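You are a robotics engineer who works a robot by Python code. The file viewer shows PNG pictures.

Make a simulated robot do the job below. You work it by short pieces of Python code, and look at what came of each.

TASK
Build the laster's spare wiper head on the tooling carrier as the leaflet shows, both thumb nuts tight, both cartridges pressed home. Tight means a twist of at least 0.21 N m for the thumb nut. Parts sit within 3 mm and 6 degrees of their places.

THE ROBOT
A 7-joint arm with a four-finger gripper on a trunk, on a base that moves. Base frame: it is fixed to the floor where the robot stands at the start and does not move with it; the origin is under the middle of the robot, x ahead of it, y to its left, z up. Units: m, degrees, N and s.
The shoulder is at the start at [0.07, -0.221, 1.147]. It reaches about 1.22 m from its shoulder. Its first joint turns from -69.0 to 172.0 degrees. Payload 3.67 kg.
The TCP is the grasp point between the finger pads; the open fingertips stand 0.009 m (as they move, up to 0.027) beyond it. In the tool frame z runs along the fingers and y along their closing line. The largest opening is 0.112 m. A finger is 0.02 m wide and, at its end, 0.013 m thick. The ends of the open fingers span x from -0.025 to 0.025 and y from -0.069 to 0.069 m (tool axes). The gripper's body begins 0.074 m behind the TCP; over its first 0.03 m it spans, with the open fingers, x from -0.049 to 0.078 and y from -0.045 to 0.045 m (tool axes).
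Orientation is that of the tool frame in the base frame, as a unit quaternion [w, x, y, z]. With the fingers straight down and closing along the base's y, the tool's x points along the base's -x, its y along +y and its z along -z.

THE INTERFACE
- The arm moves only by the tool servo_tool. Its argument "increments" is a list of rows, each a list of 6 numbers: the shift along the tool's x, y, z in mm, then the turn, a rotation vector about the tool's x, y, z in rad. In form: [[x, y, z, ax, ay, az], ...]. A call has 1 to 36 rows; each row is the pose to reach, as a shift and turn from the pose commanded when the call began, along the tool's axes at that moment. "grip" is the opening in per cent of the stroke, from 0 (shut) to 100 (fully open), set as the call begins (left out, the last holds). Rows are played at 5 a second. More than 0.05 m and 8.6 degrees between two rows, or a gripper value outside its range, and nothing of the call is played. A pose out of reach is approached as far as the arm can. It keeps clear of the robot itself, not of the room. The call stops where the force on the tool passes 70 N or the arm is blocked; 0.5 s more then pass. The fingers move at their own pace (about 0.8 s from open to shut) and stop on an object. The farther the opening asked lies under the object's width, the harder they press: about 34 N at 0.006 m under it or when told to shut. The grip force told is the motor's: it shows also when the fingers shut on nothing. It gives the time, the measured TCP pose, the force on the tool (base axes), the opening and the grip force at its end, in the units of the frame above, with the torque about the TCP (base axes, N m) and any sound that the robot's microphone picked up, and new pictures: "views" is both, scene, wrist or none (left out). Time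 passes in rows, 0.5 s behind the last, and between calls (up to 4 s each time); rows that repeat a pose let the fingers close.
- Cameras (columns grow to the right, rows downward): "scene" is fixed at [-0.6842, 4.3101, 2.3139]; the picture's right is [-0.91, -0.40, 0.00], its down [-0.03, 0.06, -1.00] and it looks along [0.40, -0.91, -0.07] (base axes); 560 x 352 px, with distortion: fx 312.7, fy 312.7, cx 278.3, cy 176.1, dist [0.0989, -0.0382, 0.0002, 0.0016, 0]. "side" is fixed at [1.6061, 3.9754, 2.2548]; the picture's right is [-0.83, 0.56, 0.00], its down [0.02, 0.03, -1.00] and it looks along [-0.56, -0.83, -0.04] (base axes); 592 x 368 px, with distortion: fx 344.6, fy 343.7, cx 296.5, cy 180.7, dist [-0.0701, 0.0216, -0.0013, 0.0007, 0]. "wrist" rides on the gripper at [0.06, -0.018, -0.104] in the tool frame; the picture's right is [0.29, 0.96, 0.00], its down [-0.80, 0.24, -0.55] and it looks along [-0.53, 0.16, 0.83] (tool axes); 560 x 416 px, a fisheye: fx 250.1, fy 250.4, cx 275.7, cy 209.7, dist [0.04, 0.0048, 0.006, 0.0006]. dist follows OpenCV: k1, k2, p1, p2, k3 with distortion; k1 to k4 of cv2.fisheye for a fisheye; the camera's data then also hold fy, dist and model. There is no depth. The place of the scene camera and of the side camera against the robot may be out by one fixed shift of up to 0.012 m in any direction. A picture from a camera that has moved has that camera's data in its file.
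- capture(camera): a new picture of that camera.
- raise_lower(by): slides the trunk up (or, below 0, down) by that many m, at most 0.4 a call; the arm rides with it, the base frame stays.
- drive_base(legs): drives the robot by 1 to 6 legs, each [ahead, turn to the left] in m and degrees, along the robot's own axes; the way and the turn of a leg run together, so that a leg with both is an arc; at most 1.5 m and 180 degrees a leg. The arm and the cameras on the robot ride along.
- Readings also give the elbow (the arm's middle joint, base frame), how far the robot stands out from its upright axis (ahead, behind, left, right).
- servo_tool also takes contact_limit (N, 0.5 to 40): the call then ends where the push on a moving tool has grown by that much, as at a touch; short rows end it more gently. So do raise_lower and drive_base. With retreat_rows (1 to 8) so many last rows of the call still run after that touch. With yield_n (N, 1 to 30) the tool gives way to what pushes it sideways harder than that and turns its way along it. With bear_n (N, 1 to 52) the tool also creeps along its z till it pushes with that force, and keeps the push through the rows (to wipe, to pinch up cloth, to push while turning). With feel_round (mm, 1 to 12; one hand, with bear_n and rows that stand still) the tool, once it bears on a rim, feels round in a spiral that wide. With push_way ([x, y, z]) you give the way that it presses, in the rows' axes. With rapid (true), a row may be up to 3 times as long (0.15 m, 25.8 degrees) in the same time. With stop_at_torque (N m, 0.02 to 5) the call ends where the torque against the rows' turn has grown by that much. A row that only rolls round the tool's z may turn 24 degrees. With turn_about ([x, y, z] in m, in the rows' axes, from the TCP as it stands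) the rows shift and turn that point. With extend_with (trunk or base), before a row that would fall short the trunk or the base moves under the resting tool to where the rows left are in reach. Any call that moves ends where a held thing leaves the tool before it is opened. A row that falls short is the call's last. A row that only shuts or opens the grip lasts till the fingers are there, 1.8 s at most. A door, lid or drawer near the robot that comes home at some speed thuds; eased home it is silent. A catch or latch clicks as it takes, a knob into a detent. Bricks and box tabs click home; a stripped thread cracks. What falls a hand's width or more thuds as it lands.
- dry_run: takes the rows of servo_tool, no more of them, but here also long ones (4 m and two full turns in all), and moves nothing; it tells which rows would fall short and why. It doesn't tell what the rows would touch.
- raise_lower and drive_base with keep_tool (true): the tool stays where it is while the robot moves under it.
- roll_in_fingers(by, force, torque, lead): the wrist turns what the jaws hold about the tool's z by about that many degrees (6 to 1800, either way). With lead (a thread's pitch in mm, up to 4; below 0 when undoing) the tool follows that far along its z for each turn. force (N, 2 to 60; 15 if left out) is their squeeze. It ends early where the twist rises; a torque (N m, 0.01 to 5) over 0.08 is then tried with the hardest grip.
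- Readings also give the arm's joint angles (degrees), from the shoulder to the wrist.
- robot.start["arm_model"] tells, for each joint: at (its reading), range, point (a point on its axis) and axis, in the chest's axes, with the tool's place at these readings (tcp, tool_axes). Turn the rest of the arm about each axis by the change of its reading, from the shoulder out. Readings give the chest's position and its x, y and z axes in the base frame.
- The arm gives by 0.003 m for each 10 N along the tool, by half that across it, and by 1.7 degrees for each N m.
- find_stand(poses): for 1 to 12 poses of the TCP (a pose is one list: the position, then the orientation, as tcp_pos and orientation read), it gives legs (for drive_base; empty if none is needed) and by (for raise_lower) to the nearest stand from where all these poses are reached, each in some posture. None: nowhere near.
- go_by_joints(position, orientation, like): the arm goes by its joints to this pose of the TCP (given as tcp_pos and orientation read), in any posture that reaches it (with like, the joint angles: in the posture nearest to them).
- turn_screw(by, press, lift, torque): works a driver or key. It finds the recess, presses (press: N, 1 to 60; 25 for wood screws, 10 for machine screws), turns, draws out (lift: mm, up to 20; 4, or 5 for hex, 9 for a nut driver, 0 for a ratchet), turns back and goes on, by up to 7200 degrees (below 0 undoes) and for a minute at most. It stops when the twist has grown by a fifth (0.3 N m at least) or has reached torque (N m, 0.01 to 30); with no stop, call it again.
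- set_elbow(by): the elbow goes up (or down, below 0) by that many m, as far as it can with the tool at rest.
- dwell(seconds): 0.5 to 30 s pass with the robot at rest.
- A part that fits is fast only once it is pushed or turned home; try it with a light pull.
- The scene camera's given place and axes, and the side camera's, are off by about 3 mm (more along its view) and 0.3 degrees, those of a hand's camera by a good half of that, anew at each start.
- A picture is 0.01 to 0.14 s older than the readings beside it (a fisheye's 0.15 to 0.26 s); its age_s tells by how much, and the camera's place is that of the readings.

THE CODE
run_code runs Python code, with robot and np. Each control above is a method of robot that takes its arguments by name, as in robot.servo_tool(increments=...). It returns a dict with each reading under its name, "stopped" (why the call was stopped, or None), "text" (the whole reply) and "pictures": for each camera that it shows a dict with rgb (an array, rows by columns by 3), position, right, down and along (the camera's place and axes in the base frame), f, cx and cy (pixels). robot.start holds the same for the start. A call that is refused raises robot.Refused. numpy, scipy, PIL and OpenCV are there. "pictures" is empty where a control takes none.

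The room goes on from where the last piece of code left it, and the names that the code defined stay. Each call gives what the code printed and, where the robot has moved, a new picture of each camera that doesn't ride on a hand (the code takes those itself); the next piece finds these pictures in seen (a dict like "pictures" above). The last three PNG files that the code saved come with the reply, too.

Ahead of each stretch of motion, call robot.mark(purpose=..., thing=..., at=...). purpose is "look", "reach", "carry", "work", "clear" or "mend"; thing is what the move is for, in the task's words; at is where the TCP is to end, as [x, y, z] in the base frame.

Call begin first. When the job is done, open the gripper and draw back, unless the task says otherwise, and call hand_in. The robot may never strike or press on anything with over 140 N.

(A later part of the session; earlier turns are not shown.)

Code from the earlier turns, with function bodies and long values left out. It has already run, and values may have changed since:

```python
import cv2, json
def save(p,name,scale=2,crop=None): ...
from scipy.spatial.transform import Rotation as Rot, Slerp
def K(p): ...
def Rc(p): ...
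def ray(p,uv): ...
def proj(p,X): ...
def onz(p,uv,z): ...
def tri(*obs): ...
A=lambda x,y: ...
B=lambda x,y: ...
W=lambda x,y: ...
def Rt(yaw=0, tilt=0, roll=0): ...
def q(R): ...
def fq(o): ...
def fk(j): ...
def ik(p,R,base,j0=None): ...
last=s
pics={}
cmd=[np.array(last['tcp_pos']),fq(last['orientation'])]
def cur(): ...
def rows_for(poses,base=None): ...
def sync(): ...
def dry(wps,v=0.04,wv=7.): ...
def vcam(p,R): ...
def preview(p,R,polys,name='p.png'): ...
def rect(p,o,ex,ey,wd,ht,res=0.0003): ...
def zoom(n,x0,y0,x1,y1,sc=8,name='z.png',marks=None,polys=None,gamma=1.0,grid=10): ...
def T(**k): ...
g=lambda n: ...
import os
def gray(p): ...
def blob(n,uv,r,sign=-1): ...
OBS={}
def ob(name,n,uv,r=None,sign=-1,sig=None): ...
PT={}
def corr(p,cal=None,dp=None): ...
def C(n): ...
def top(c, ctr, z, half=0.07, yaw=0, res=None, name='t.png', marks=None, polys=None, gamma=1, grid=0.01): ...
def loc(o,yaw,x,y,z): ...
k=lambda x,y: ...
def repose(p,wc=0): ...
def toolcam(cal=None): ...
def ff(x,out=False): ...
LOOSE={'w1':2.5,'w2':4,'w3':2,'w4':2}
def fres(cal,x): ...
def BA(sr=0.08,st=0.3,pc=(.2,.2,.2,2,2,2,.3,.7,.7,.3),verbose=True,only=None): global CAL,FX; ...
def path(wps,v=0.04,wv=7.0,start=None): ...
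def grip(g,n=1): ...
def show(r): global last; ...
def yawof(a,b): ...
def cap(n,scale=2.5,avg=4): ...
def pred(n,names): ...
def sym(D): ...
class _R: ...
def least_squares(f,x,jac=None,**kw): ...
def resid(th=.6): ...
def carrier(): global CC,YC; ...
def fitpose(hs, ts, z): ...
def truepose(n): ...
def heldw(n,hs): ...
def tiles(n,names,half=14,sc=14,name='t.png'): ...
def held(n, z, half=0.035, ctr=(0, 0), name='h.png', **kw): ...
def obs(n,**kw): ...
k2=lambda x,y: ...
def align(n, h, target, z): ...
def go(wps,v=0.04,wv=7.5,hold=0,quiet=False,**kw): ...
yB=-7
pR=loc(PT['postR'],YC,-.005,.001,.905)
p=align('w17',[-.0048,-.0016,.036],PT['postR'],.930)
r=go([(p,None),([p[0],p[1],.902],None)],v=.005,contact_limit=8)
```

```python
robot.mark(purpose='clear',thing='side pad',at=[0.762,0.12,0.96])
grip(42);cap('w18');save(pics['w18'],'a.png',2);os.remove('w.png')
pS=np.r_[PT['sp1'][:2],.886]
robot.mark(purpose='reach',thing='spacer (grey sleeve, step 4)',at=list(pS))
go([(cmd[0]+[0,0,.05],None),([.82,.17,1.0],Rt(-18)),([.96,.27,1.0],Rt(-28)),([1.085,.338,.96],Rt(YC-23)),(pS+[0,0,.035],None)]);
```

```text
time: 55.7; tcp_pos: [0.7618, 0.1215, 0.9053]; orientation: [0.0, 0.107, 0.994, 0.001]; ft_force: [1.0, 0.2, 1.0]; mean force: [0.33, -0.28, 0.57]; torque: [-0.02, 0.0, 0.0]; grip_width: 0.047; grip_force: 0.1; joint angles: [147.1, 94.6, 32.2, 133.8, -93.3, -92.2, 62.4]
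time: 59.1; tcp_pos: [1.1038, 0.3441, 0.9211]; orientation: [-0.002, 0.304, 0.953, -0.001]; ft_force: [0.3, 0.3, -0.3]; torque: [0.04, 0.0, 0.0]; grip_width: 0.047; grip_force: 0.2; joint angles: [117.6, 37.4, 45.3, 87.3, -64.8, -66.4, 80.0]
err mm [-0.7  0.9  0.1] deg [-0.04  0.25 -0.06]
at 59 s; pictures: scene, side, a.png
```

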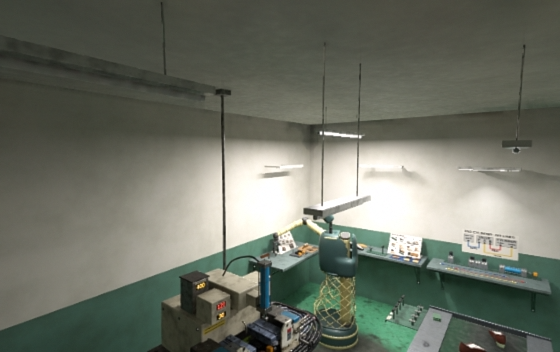

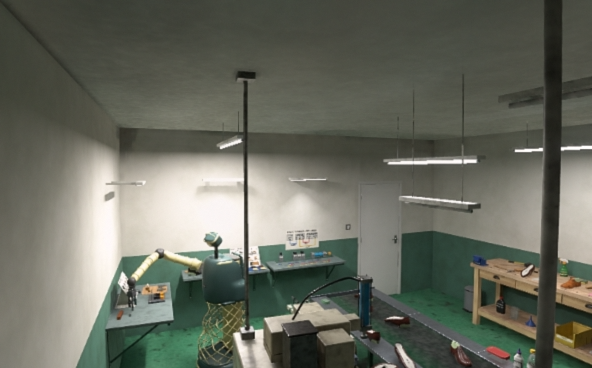

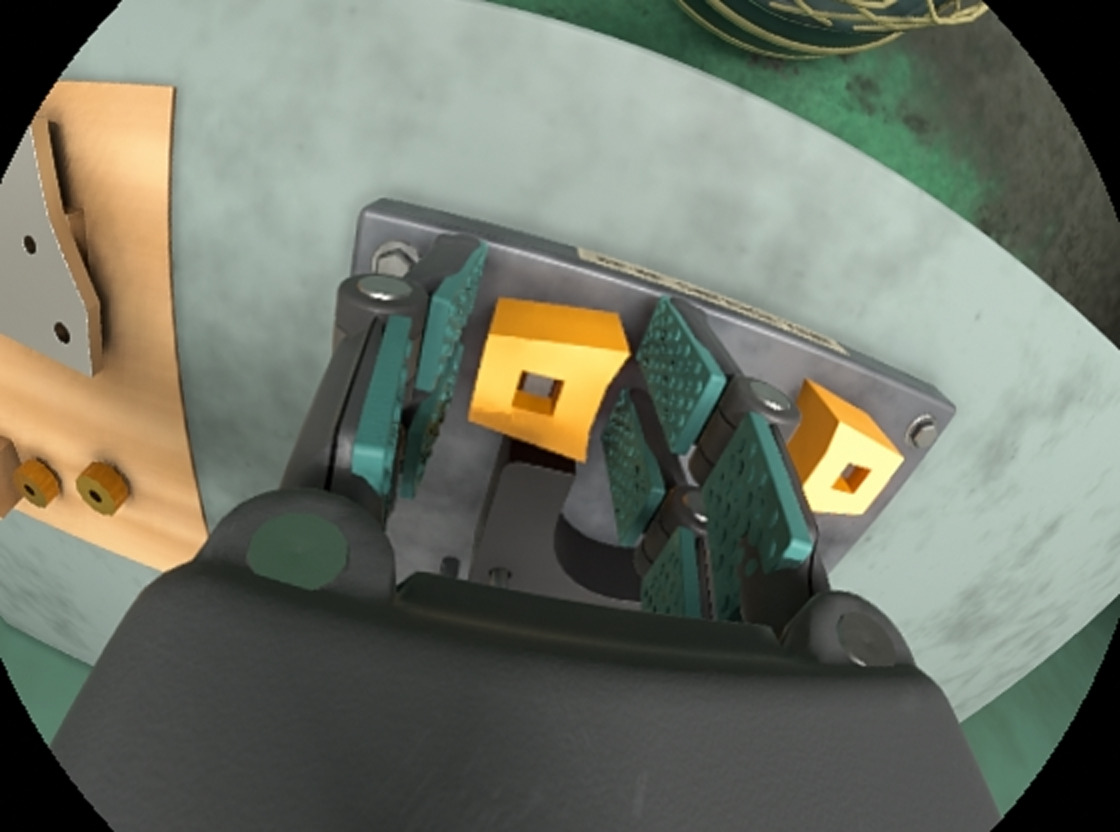

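```python
cap('w19',2);top('w19',PT['sp1'],.877,.025,0,name='b.png',grid=.005);
```

```text
at 59 s; pictures: w.png, b.png
```

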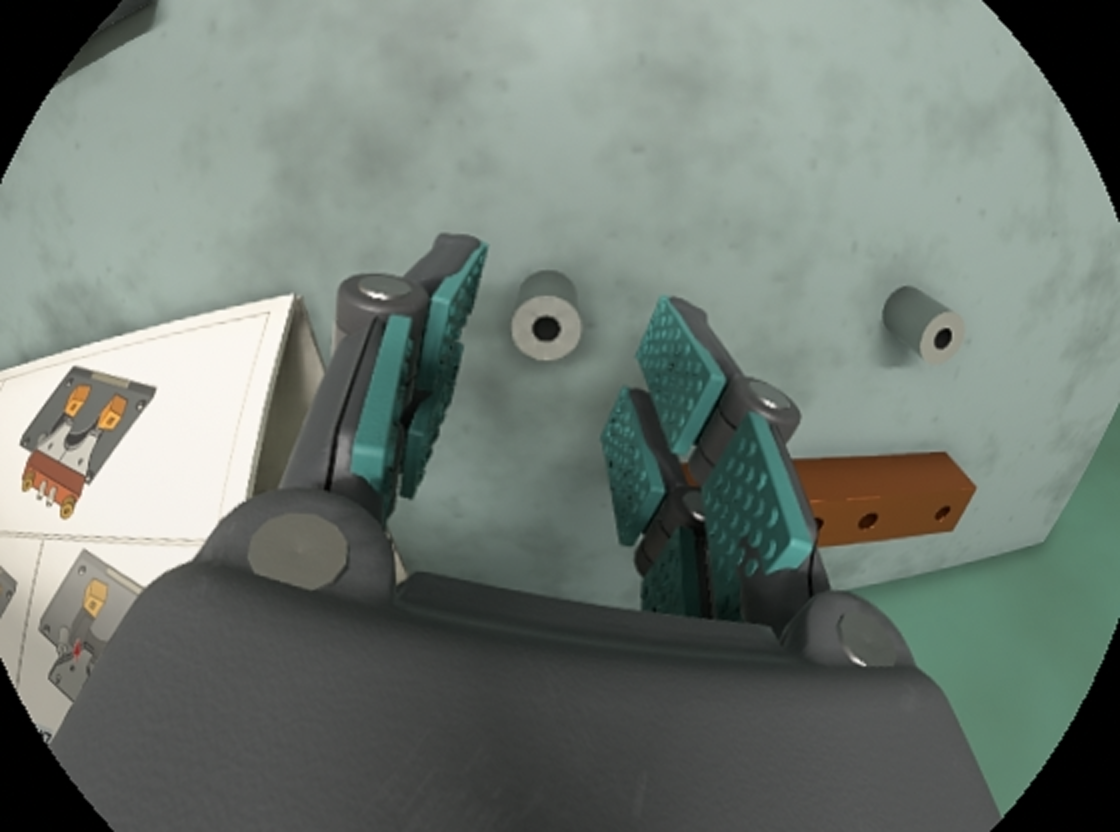

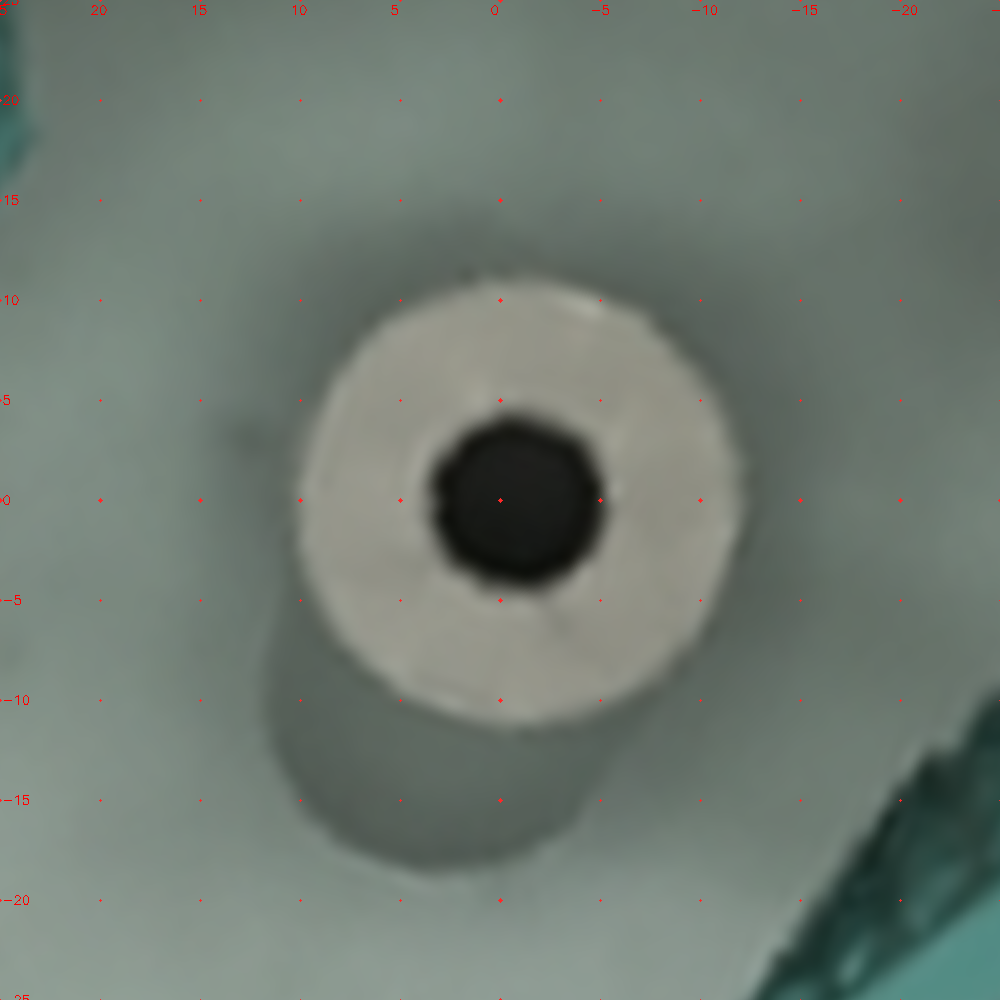

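```python
ob('sp1','w19',k2(547,328),11);ob('sp2','w19',k2(942,338),8);ob('bar4','w19',k2(942,513),6);ob('bar3','w19',k2(868,520),7)
sync();cmd[1]=Rt(YC-23)
r=go([(pS+[-.0001,-.0009,0],None)],v=.02)
assert not r['stopped']
r=grip(0);assert .015<r['grip_width']<.024
robot.mark(purpose='carry',thing='spacer onto the right stud',at=[*PT['studR'][:2],.905])
go([(cmd[0]+[-.005,0,.045],None),([1.0,.29,1.0],None),([.92,.12,1.015],None),(loc(PT['studR'],YC-23,.011,.003,1.003),None)]);
```

```text
time: 60.1; tcp_pos: [1.1037, 0.3421, 0.8844]; orientation: [-0.002, 0.304, 0.953, -0.001]; ft_force: [0.5, -1.0, -0.2]; torque: [-0.01, 0.02, 0.0]; grip_width: 0.047; grip_force: 0.1; joint angles: [115.1, 37.4, 44.9, 87.1, -66.3, -64.0, 80.3]
err mm [-0.7 -0.2 -1.6] deg [-0.04  0.25 -0.06]
time: 60.9; tcp_pos: [1.1041, 0.3418, 0.8849]; orientation: [-0.003, 0.304, 0.953, 0.0]; ft_force: [0.2, 0.0, 0.9]; mean force: [-0.2, 0.17, 0.54]; torque: [-0.01, -0.01, 0.0]; grip_width: 0.0184; grip_force: 33.9; joint angles: [115.1, 37.4, 44.9, 87.0, -66.2, -64.0, 80.2]
time: 63.8; tcp_pos: [0.8803, 0.0835, 1.0036]; orientation: [-0.001, 0.303, 0.953, -0.001]; ft_force: [-0.7, -0.6, -0.9]; torque: [0.01, -0.01, 0.0]; grip_width: 0.0184; grip_force: 33.8; joint angles: [150.9, 79.5, 32.4, 116.5, -80.5, -88.6, 75.9]
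err mm [1.5 0.5 0.6] deg [-0.07  0.14  0.05]
at 64 s; pictures: scene, side
```

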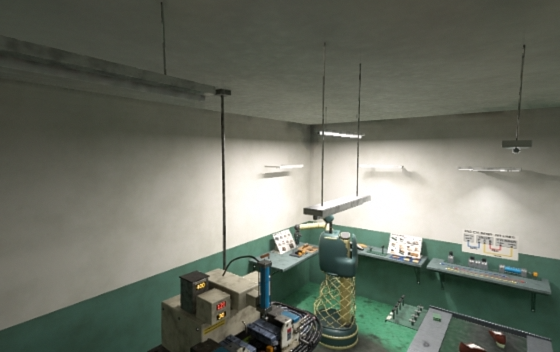

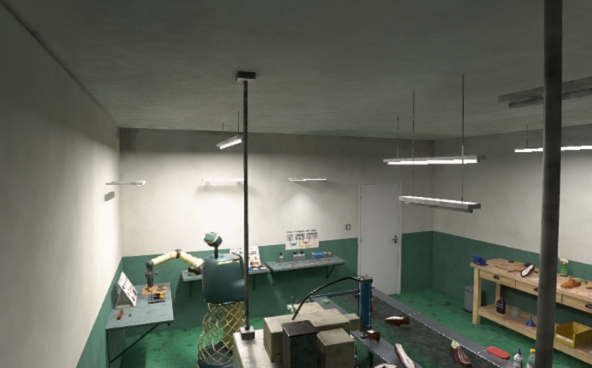

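```python
cap('w20');tiles('w20',['studR','studRb','pinR','washFR','washRL','pinL']);held('w20',.0095,.025,grid=.005);
```

```text
at 64 s; pictures: w.png, t.png, h.png
```

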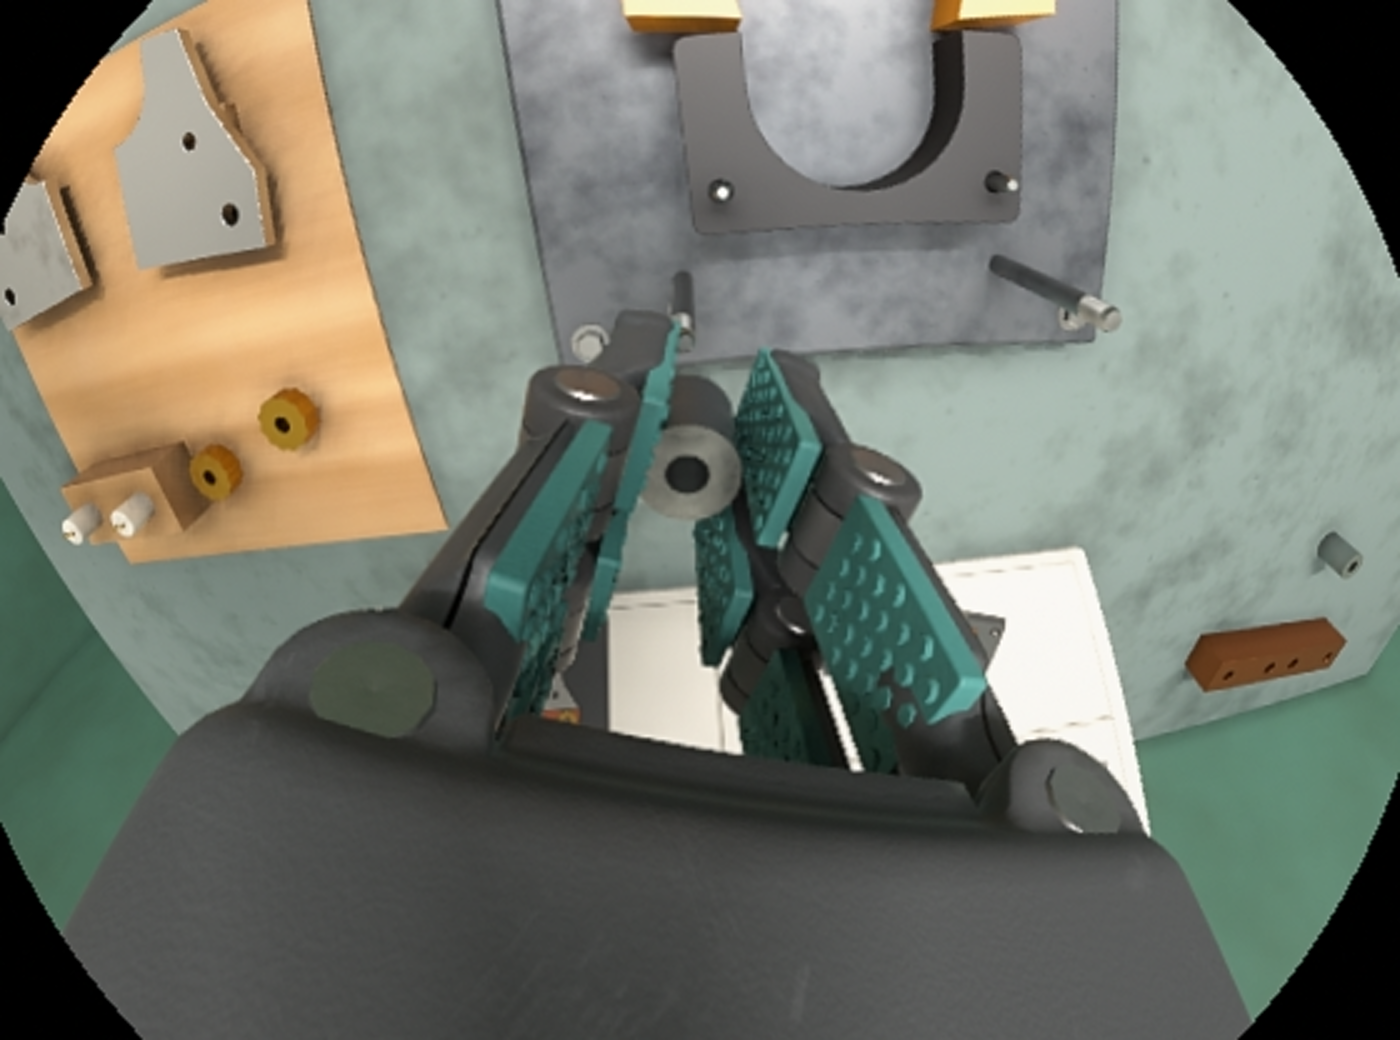

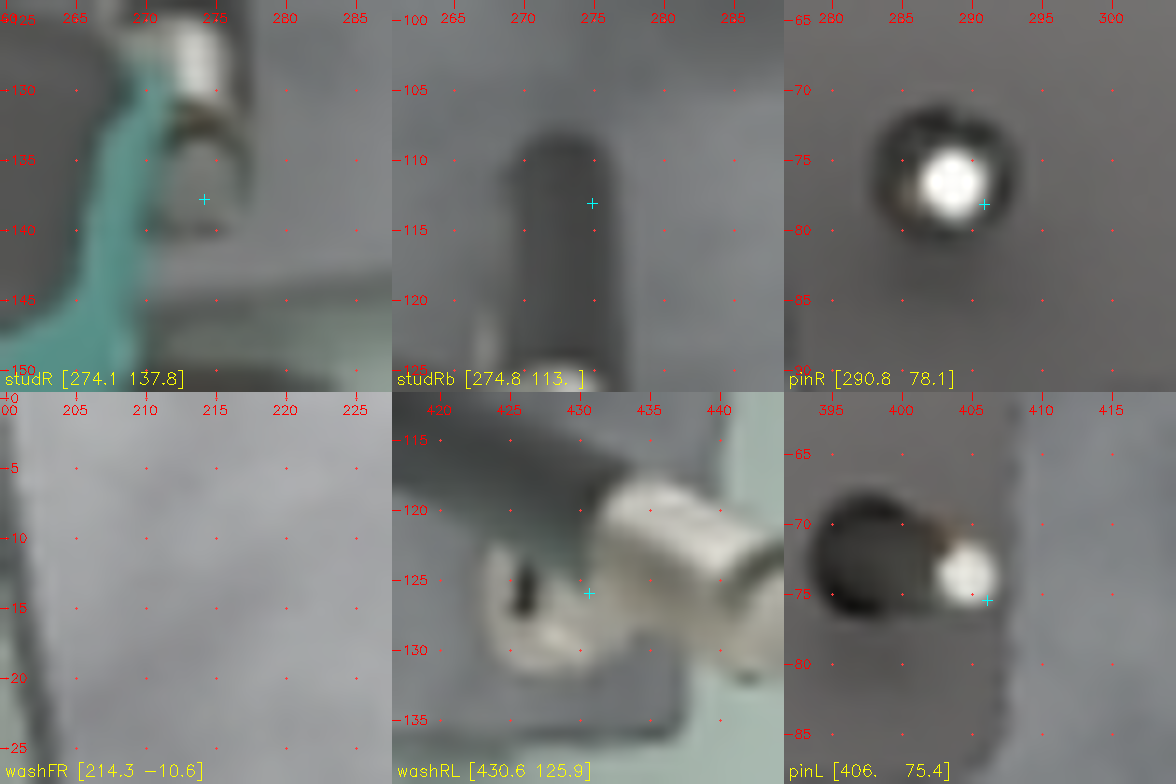

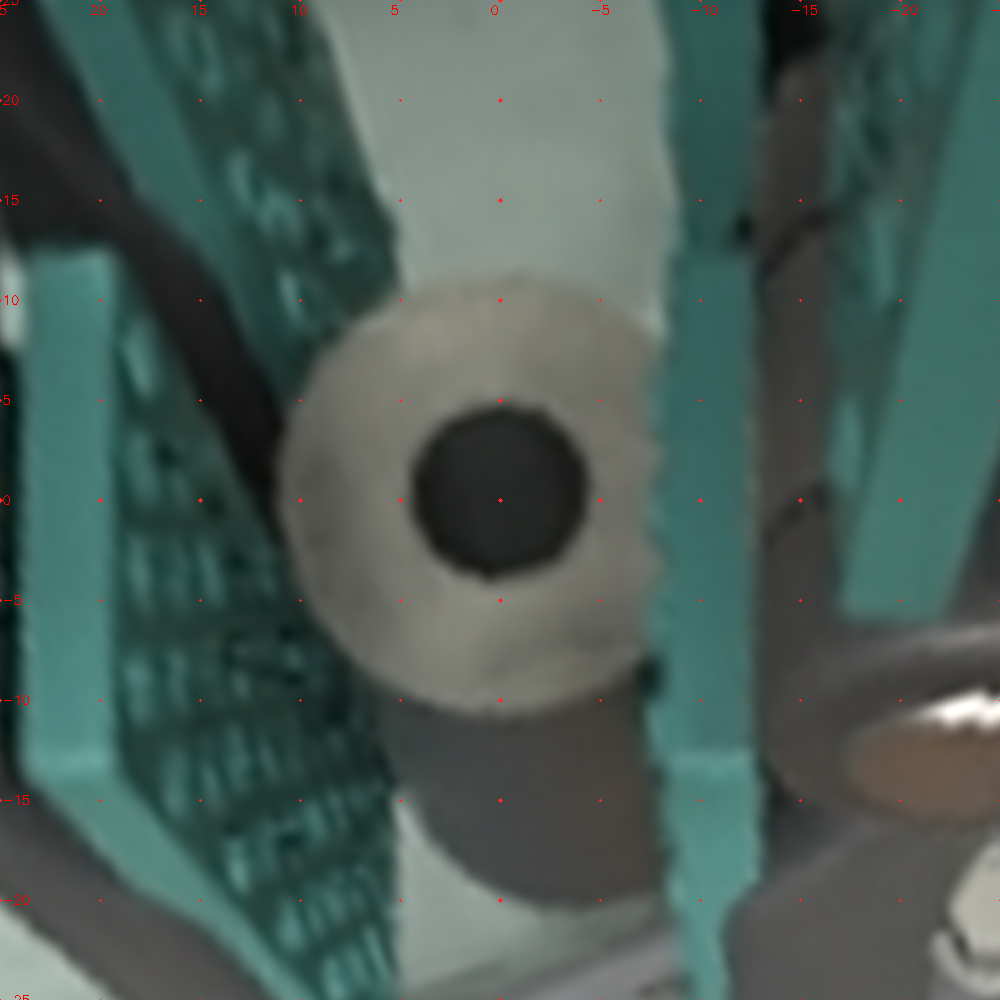

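```python
obs('w20',studR=(272.4,136.4),studRb=(272.7,111.5),pinR=(288.6,76.7),pinL=(404.6,73.5),studL=k(1109,319.5))
ob('wLh','w20',k(230,214),6.5);ob('wLp','w20',k(188.5,140.5),6);ob('nutL','w20',k(282,424),6);ob('nutR','w20',k(209,477),5);ob('sp2','w20',k(1351,565));ob('bar1','w20',k(1228,675))
ob('wRh','w20',k(9.5,297));ob('wRh','w0',(10+205.5/5-.5,80+416.5/5-.5),3)
BA(sr=.1,st=.8,only=['stud','w','nut','sp']);resid();carrier()
p=align('w20',[0,0,.035],PT['studR'],.992)
r=go([(p,None),([p[0],p[1],.901],None)],v=.005,contact_limit=7)
```

```text
cost 99 dof 245
CAL [ 0.03 -0.16  0.05 -0.81  2.48  2.36 -0.03 -0.51 -0.28 -0.16] +- [0.1  0.11 0.05 0.22 0.17 0.56 0.14 0.53 0.46 0.12]
w17 [-0.04 -0.03  0.06  0.12  1.08  0.91] rms 0.08
w19 [-0.03  0.04  0.09  0.25  0.45 -0.53] rms 0.04
w20 [ 0.27 -0.15 -0.03  0.88  0.25 -0.14] rms 0.24
sp1 [1.1042 0.343  0.8773] [0.4 0.4 0.7]
sp2 [1.149  0.485  0.8773] [0.5 0.5 0.7]
studL [0.8944 0.2079 0.9482] [0.3 0.3 0.7]
studR [0.868  0.0869 0.9482] [0.3 0.3 0.7]
wLh [ 0.7658 -0.0765  0.8685] [0.5 0.8 1. ]
nutL [ 0.8587 -0.1085  0.8677] [0.7 1.  1.1]
nutR [ 0.8648 -0.1729  0.868 ] [0.8 1.4 1.3]
studLb [0.8944 0.2079 0.8694] [0.3 0.3 0.9]
washRL [0.9222 0.2408 0.8699] [0.4 0.3 0.7]
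washFR [0.7425 0.0753 0.8699] [0.4 0.4 0.7]
washFL [0.7853 0.2709 0.8699] [0.4 0.4 0.7]
studRb [0.868  0.0869 0.8694] [0.3 0.3 0.9]
wLp [ 0.7284 -0.0795  0.8687] [0.5 0.9 1.1]
wRh [ 0.7205 -0.2385  0.8698] [0.9 1.4 1.4]
res pinL w0 [-0.7  1.3]
res leafBL w4 [-0.8 -0.1]
res studLb w0 [ 0.4 -0.6]
res studRb w10 [-0.8 -0.2]
res studL w20 [0.7 0. ]
carrier -12.34 [0.8481 0.1547 0.9097]
offset mm [13.44 -2.63 20.33] true-cmd [2.6  1.16 0.51] rot [ 0.19 -0.01  0.02]
time: 65.8; tcp_pos: [0.8661, 0.0853, 0.9853]; orientation: [-0.002, 0.303, 0.953, -0.001]; ft_force: [-0.2, -0.5, -1.2]; torque: [-0.02, -0.04, 0.02]; grip_width: 0.0184; grip_force: 34.2; joint angles: [151.3, 81.5, 31.3, 118.6, -82.3, -88.7, 77.0]; stopped in row 8: the force on the tool changed by as much as was asked; the commanded pose now lies on the row's line, as far along as the tool got
at 66 s; pictures: scene, side
```

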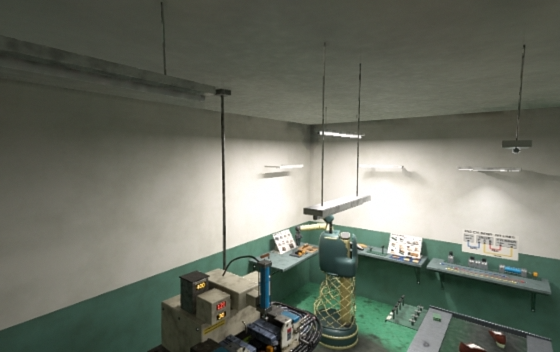

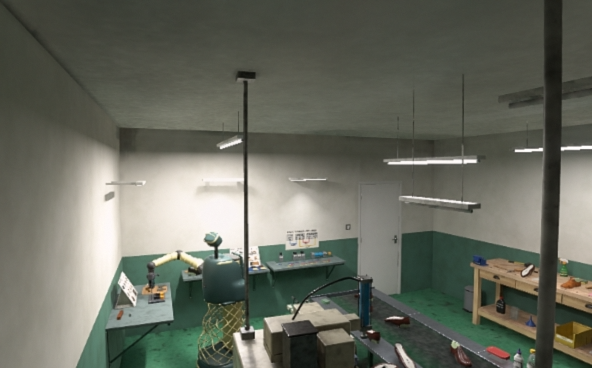

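```python
cap('w21');tiles('w21',['studR','studRb','pinR','studL','studLb','pinL']);held('w21',.0085,.025,grid=.005);
```

```text
at 66 s; pictures: w.png, t.png, h.png
```

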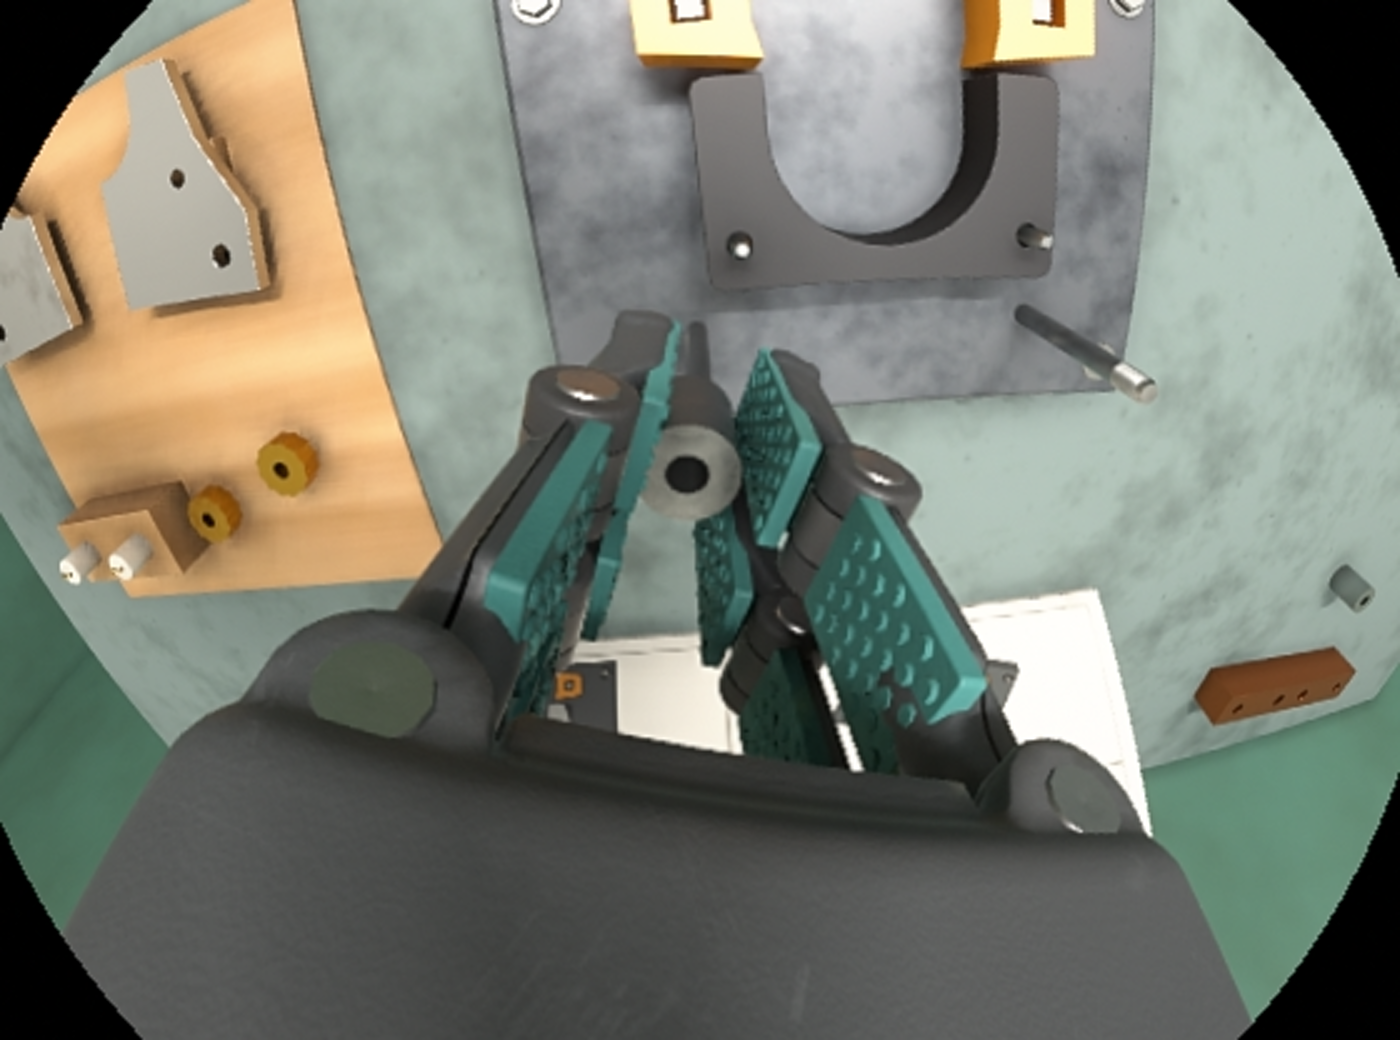

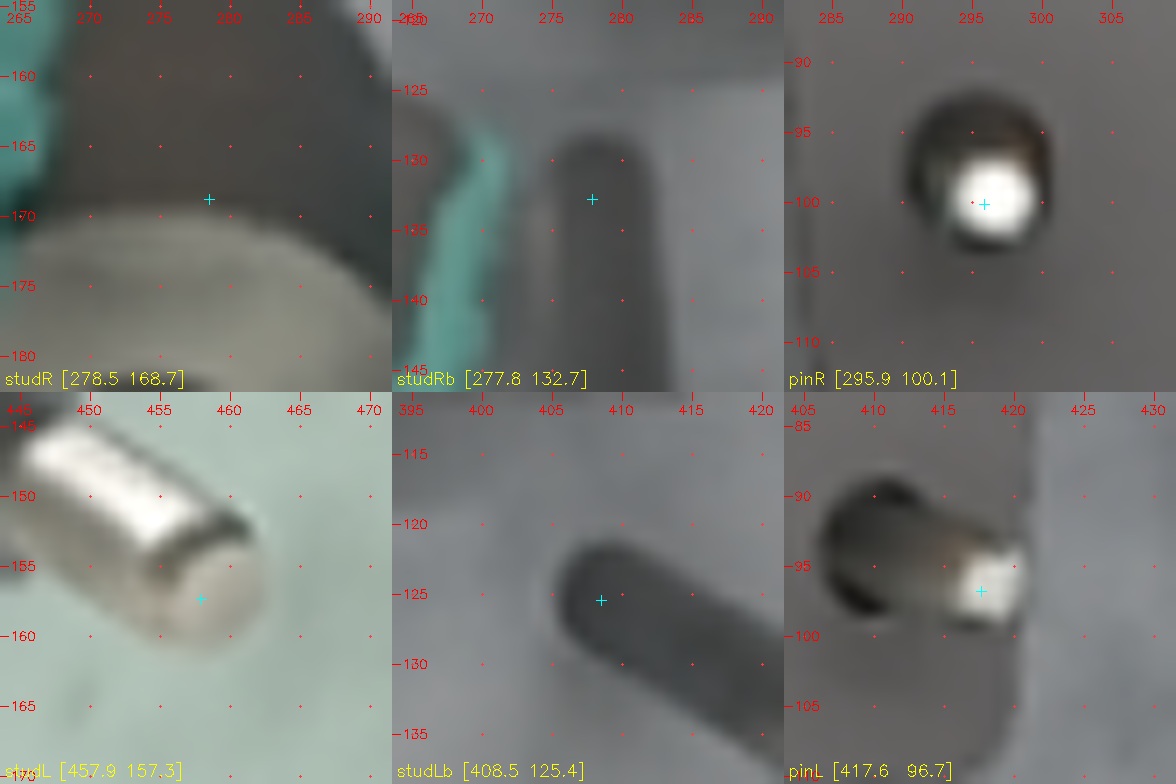

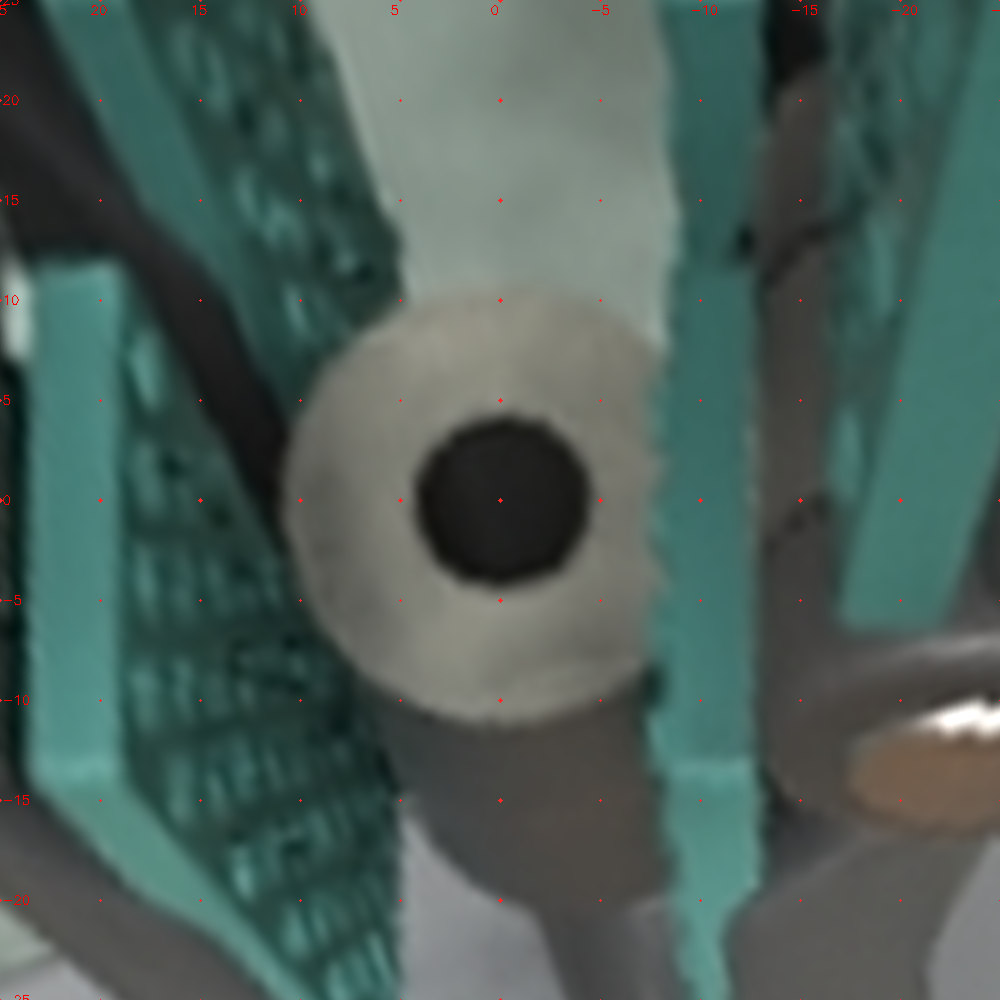

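```python
def settle(): show(robot.dwell(seconds=0.5))
def track(n0,n1,names=None,win=15):
    ks=[a for a,n in OBS if n==n0 and (names is None or a in names)]
    pt=np.array([OBS[(a,n0)][0] for a in ks],np.float32)
    p1=cv2.calcOpticalFlowPyrLK(g(n0),g(n1),pt,None,winSize=(win,win),maxLevel=1)[0]
    for a,u,v in zip(ks,pt,p1): OBS[(a,n1)]=(v.astype(float),OBS[(a,n0)][1])
    print('flow',(p1-pt).round(2).tolist())
obs('w21',studRb=(278.5,131.9),pinR=(296.6,99.7),pinL=(418.3,96.3),studL=(459.1,157),studLb=(409,125.2))
settle();cap('w22');os.remove('w.png');track('w21','w22')
LOOSE.update(w20=2.5,w8=1.5,w17=1.5,w14=1.5)
BA(sr=.1,st=.8,only=['stud']);resid()
p=align('w22',[0,0,.035],PT['studR'],.986)
```

```text
time: 66.3; tcp_pos: [0.8662, 0.0852, 0.9853]; orientation: [-0.002, 0.303, 0.953, -0.001]; ft_force: [0.4, 0.8, -0.1]; mean force: [-0.14, 0.41, -0.73]; torque: [-0.01, -0.02, 0.0]; grip_width: 0.0184; grip_force: 33.8; joint angles: [151.3, 81.5, 31.3, 118.6, -82.3, -88.7, 77.0]
flow [[-0.10999999940395355, 0.009999999776482582], [-0.15000000596046448, 0.36000001430511475], [-0.009999999776482582, 0.23999999463558197], [-0.30000001192092896, 0.5699999928474426], [-0.17000000178813934, 0.1899999976158142]]
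cost 94 dof 265
CAL [ 0.01 -0.17  0.04 -0.81  2.56  2.36  0.01 -0.44 -0.13 -0.14] +- [0.1  0.11 0.05 0.22 0.17 0.56 0.14 0.52 0.46 0.12]
w20 [ 0.35 -0.18 -0.04  0.84  0.23  0.02] rms 0.25
w21 [-0.02 -0.01  0.    0.29 -0.31  0.01] rms 0.13
w22 [-0.02 -0.02  0.03 -0.01 -0.05 -0.04] rms 0.18
studL [0.8945 0.208  0.9486] [0.3 0.3 0.7]
studR [0.868  0.0872 0.9486] [0.3 0.3 0.7]
studLb [0.8945 0.208  0.8693] [0.3 0.3 0.8]
studRb [0.868  0.0872 0.8693] [0.3 0.3 0.8]
res pinL w0 [-0.7  1.3]
res studL w2 [-0.2  0.7]
res leafBL w4 [-0.8 -0.2]
res studLb w0 [ 0.4 -0.7]
res studRb w10 [-0.6 -0.2]
res studL w20 [0.9 0.1]
offset mm [-1.92 -2.08  1.68] true-cmd [-1.75 -1.69 -0.02] rot [-0.06  0.24  0.08]
at 66 s; pictures: scene, side
```

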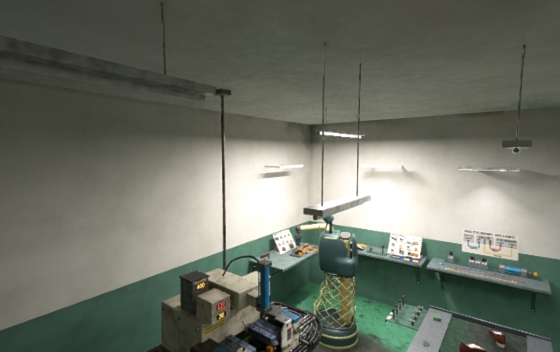

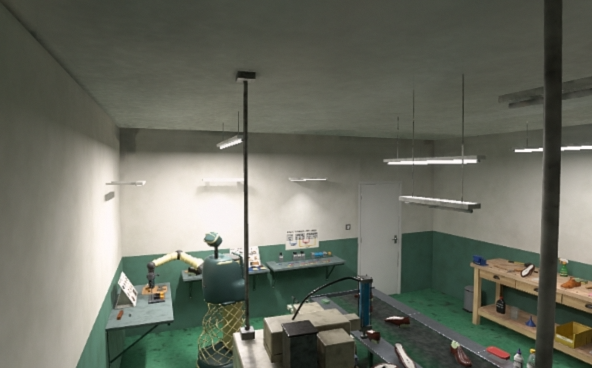

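```python
p[2]=.9865
r=go([(p,None)],v=.005)
r=go([([p[0],p[1],.901],None)],v=.005,contact_limit=7)
```

```text
time: 67.2; tcp_pos: [0.8695, 0.0872, 0.9867]; orientation: [-0.002, 0.303, 0.953, -0.001]; ft_force: [-0.4, -0.2, -1.1]; torque: [0.08, -0.01, 0.02]; grip_width: 0.0184; grip_force: 34.3; joint angles: [151.0, 80.8, 31.4, 118.4, -81.9, -88.2, 77.1]
err mm [ 1.3 -0.   0.2] deg [-0.04  0.25  0.05]
time: 71.6; tcp_pos: [0.8691, 0.0856, 0.9057]; orientation: [-0.002, 0.303, 0.953, -0.001]; ft_force: [-0.6, 0.0, 1.3]; torque: [0.0, -0.03, 0.04]; grip_width: 0.0184; grip_force: 33.9; joint angles: [145.6, 80.5, 27.1, 118.7, -86.7, -79.7, 77.5]; stopped in row 19: the force on the tool changed by as much as was asked; the commanded pose now lies on the row's line, as far along as the tool got
at 72 s; pictures: scene, side
```

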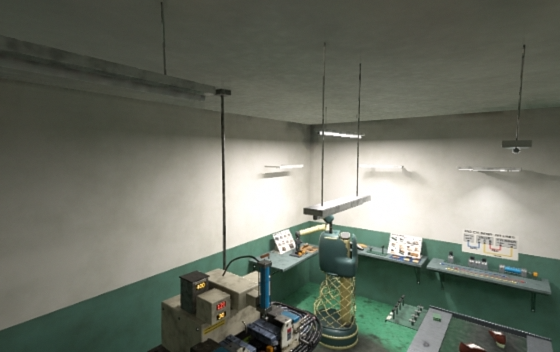

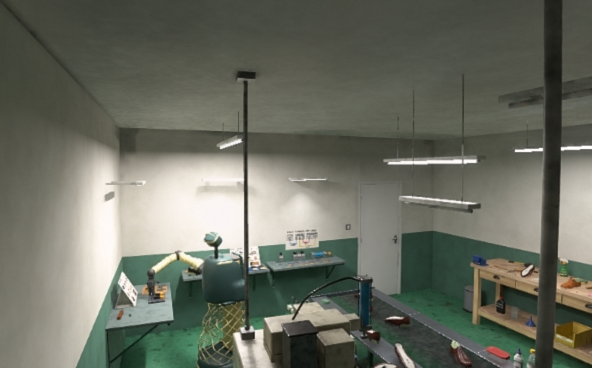

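```python
robot.mark(purpose='clear',thing='spacer',at=[0.868,0.087,0.995])
grip(32);cap('w23');save(pics['w23'],'a.png',2);os.remove('w.png')
pS=np.r_[PT['sp2'][:2],.886]
robot.mark(purpose='reach',thing='second spacer (grey sleeve, step 4)',at=list(pS))
go([([cmd[0][0],cmd[0][1],1.0],None),([.90,.15,1.015],Rt(-25)),([1.0,.33,1.0],Rt(-5)),([1.13,.473,.96],Rt(YC+23)),(pS+[0,0,.035],None)]);settle()
cap('w24',2);top('w24',PT['sp2'],.877,.025,0,name='b.png',grid=.005);
```

```text
time: 72.1; tcp_pos: [0.8689, 0.0864, 0.9051]; orientation: [-0.002, 0.303, 0.953, 0.0]; ft_force: [0.3, 0.6, 1.2]; mean force: [-0.34, -0.28, 0.66]; torque: [0.0, 0.05, 0.0]; grip_width: 0.0362; grip_force: 0.0; joint angles: [145.6, 80.5, 27.0, 118.8, -86.7, -79.6, 77.5]
time: 76.6; tcp_pos: [1.149, 0.4847, 0.9197]; orientation: [-0.003, -0.096, 0.995, -0.001]; ft_force: [-0.4, 0.0, 0.5]; torque: [0.0, 0.01, 0.02]; grip_width: 0.0362; grip_force: 0.0; joint angles: [110.5, 24.4, 52.2, 74.5, -62.5, -69.3, 36.6]
err mm [ 0.1 -0.2 -1.3] deg [-0.15  0.33  0.36]
time: 77.1; tcp_pos: [1.149, 0.4845, 0.9195]; orientation: [-0.003, -0.096, 0.995, -0.001]; ft_force: [0.2, -0.3, 0.0]; mean force: [0.23, -0.15, -0.45]; torque: [-0.01, -0.03, -0.03]; grip_width: 0.0362; grip_force: 0.0; joint angles: [110.5, 24.4, 52.2, 74.5, -62.5, -69.3, 36.6]
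at 77 s; pictures: scene, side, a.png, w.png, b.png
```

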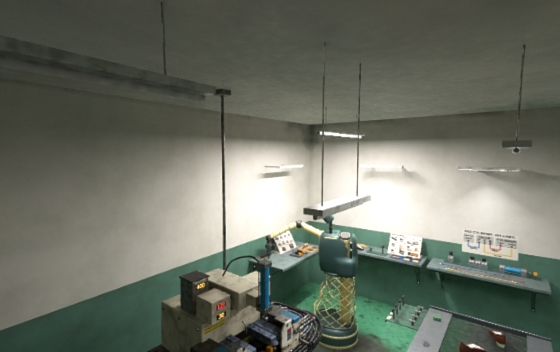

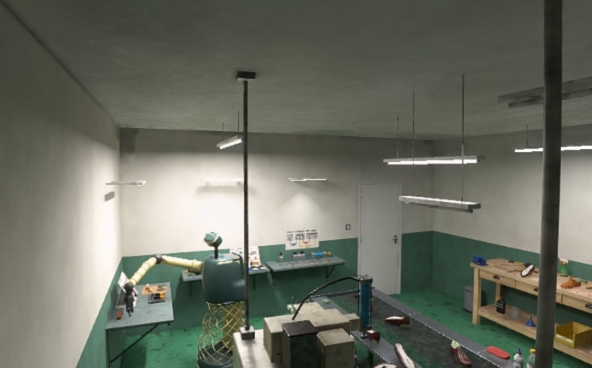

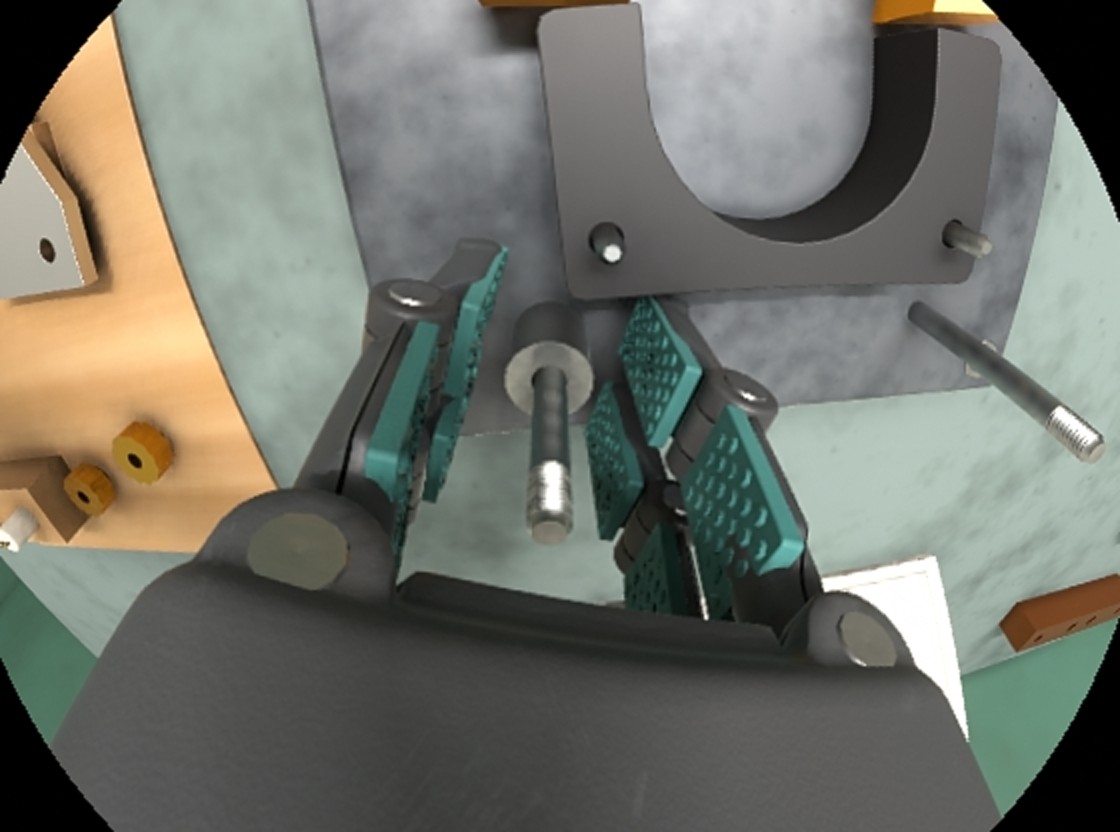

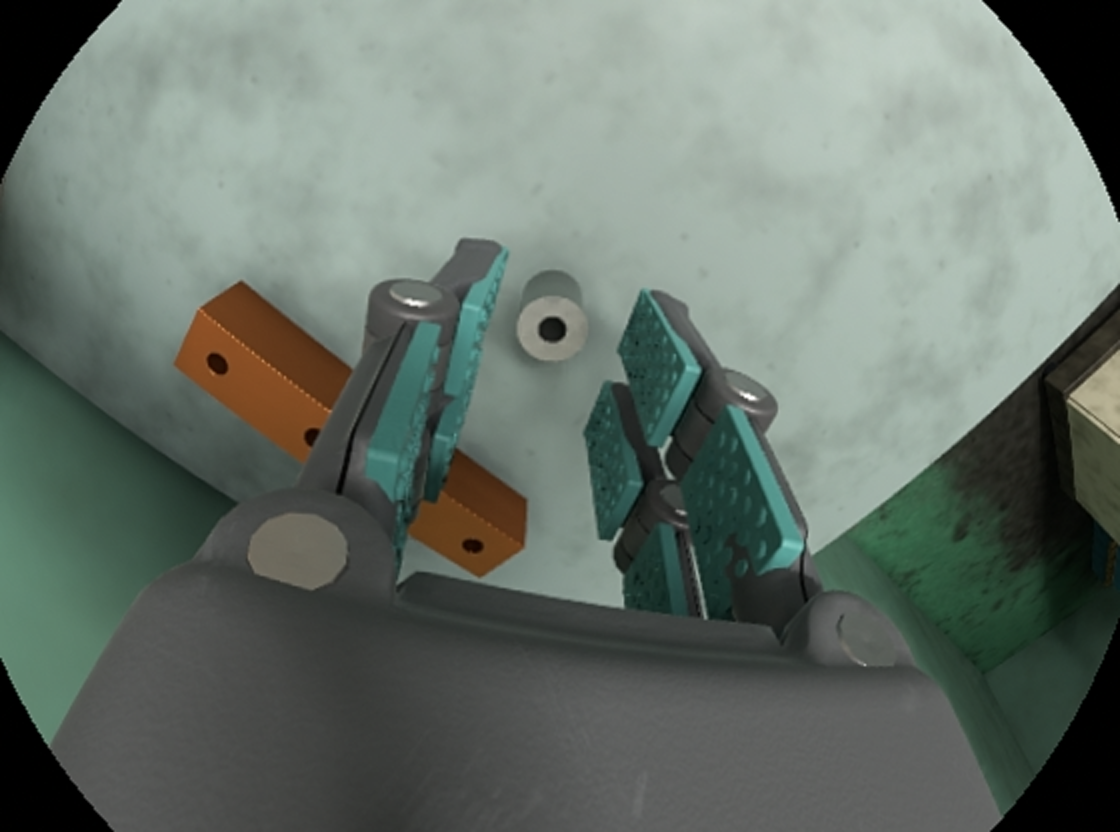

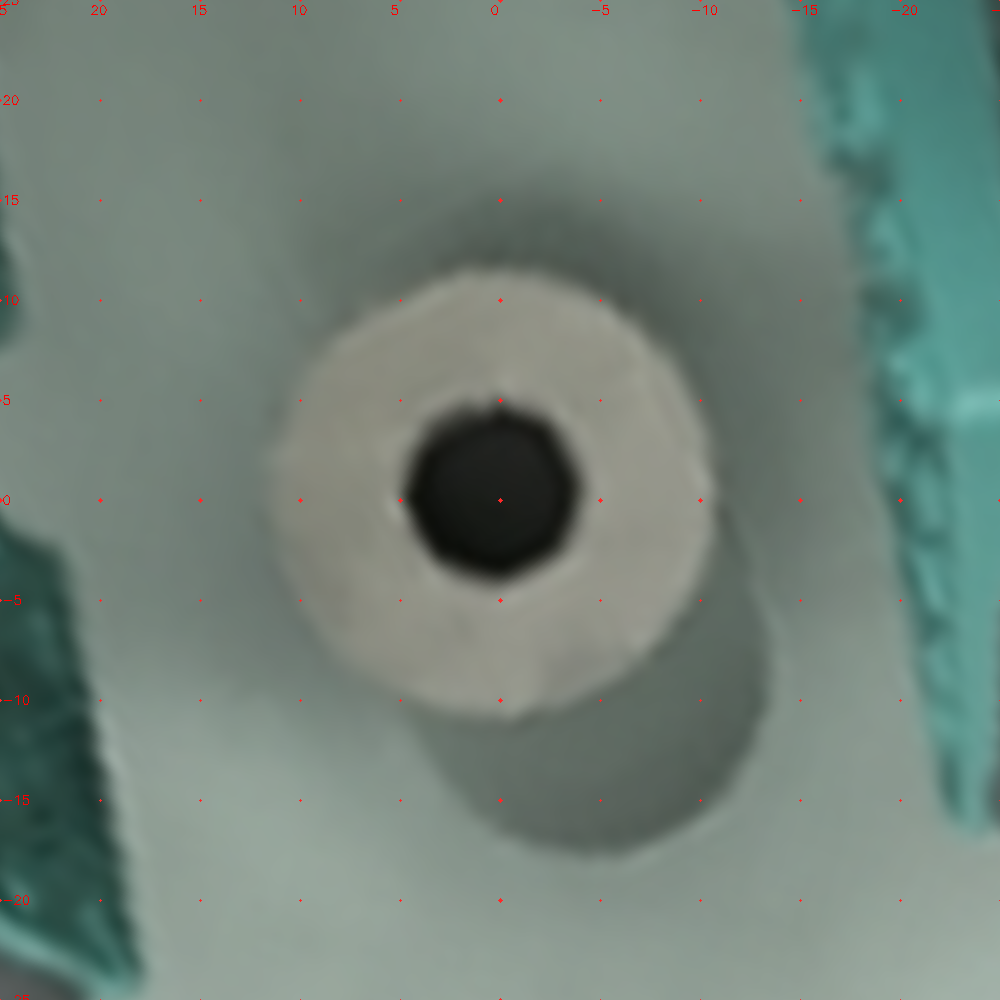

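```python
ob('sp2','w24',k2(552,329),11);ob('bar1','w24',k2(217,363),9);ob('bar4','w24',k2(472,546),8)
cmd[0]=cur()[0];cmd[1]=Rot.from_rotvec([-.03,.2,.05],degrees=True)*cmd[1]
r=go([(pS+[.0004,.0004,0],Rt(YC+23))],v=.02)
assert not r['stopped']
r=grip(0);assert .015<r['grip_width']<.024
robot.mark(purpose='carry',thing='spacer onto the left stud',at=[*PT['studL'][:2],.905])
go([(cmd[0]+[-.005,-.004,.045],None),([1.02,.35,1.0],None),([.91,.225,1.015],None),([*PT['studL'][:2],.994],None)]);settle()
cap('w25');tiles('w25',['studR','studLb','pinR','pinL','washFL','washRL']);held('w25',.0085,.025,grid=.005);
```

```text
time: 78.4; tcp_pos: [1.1474, 0.4838, 0.8876]; orientation: [0.001, -0.095, 0.995, 0.0]; ft_force: [0.1, 0.3, -0.8]; torque: [0.02, 0.03, 0.0]; grip_width: 0.0362; grip_force: 0.1; joint angles: [108.6, 24.3, 51.8, 74.7, -63.9, -66.9, 37.2]
err mm [-1.9 -1.5  1.6] deg [ 0.01 -0.11  0.25]
time: 78.9; tcp_pos: [1.1477, 0.4853, 0.887]; orientation: [0.0, -0.095, 0.995, 0.001]; ft_force: [0.3, 1.1, 0.1]; mean force: [-0.04, 0.45, 0.22]; torque: [0.02, -0.02, 0.01]; grip_width: 0.0186; grip_force: 33.9; joint angles: [108.5, 24.3, 51.8, 74.6, -63.8, -66.9, 37.2]
time: 82.5; tcp_pos: [0.894, 0.2075, 0.9936]; orientation: [0.0, -0.095, 0.995, 0.0]; ft_force: [0.0, -0.5, -1.0]; torque: [-0.01, -0.01, 0.01]; grip_width: 0.0186; grip_force: 33.7; joint angles: [138.8, 65.7, 40.0, 119.2, -76.0, -78.0, 41.7]
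err mm [-0.5 -0.5 -0.4] deg [-0.    0.    0.25]
time: 83.0; tcp_pos: [0.8939, 0.2076, 0.9935]; orientation: [0.001, -0.095, 0.995, 0.001]; ft_force: [0.1, 1.1, -0.9]; mean force: [0.21, 0.08, -0.33]; torque: [0.02, 0.0, 0.0]; grip_width: 0.0186; grip_force: 34.3; joint angles: [138.8, 65.8, 40.0, 119.2, -76.0, -78.0, 41.7]
at 83 s; pictures: scene, side, w.png, t.png, h.png
```

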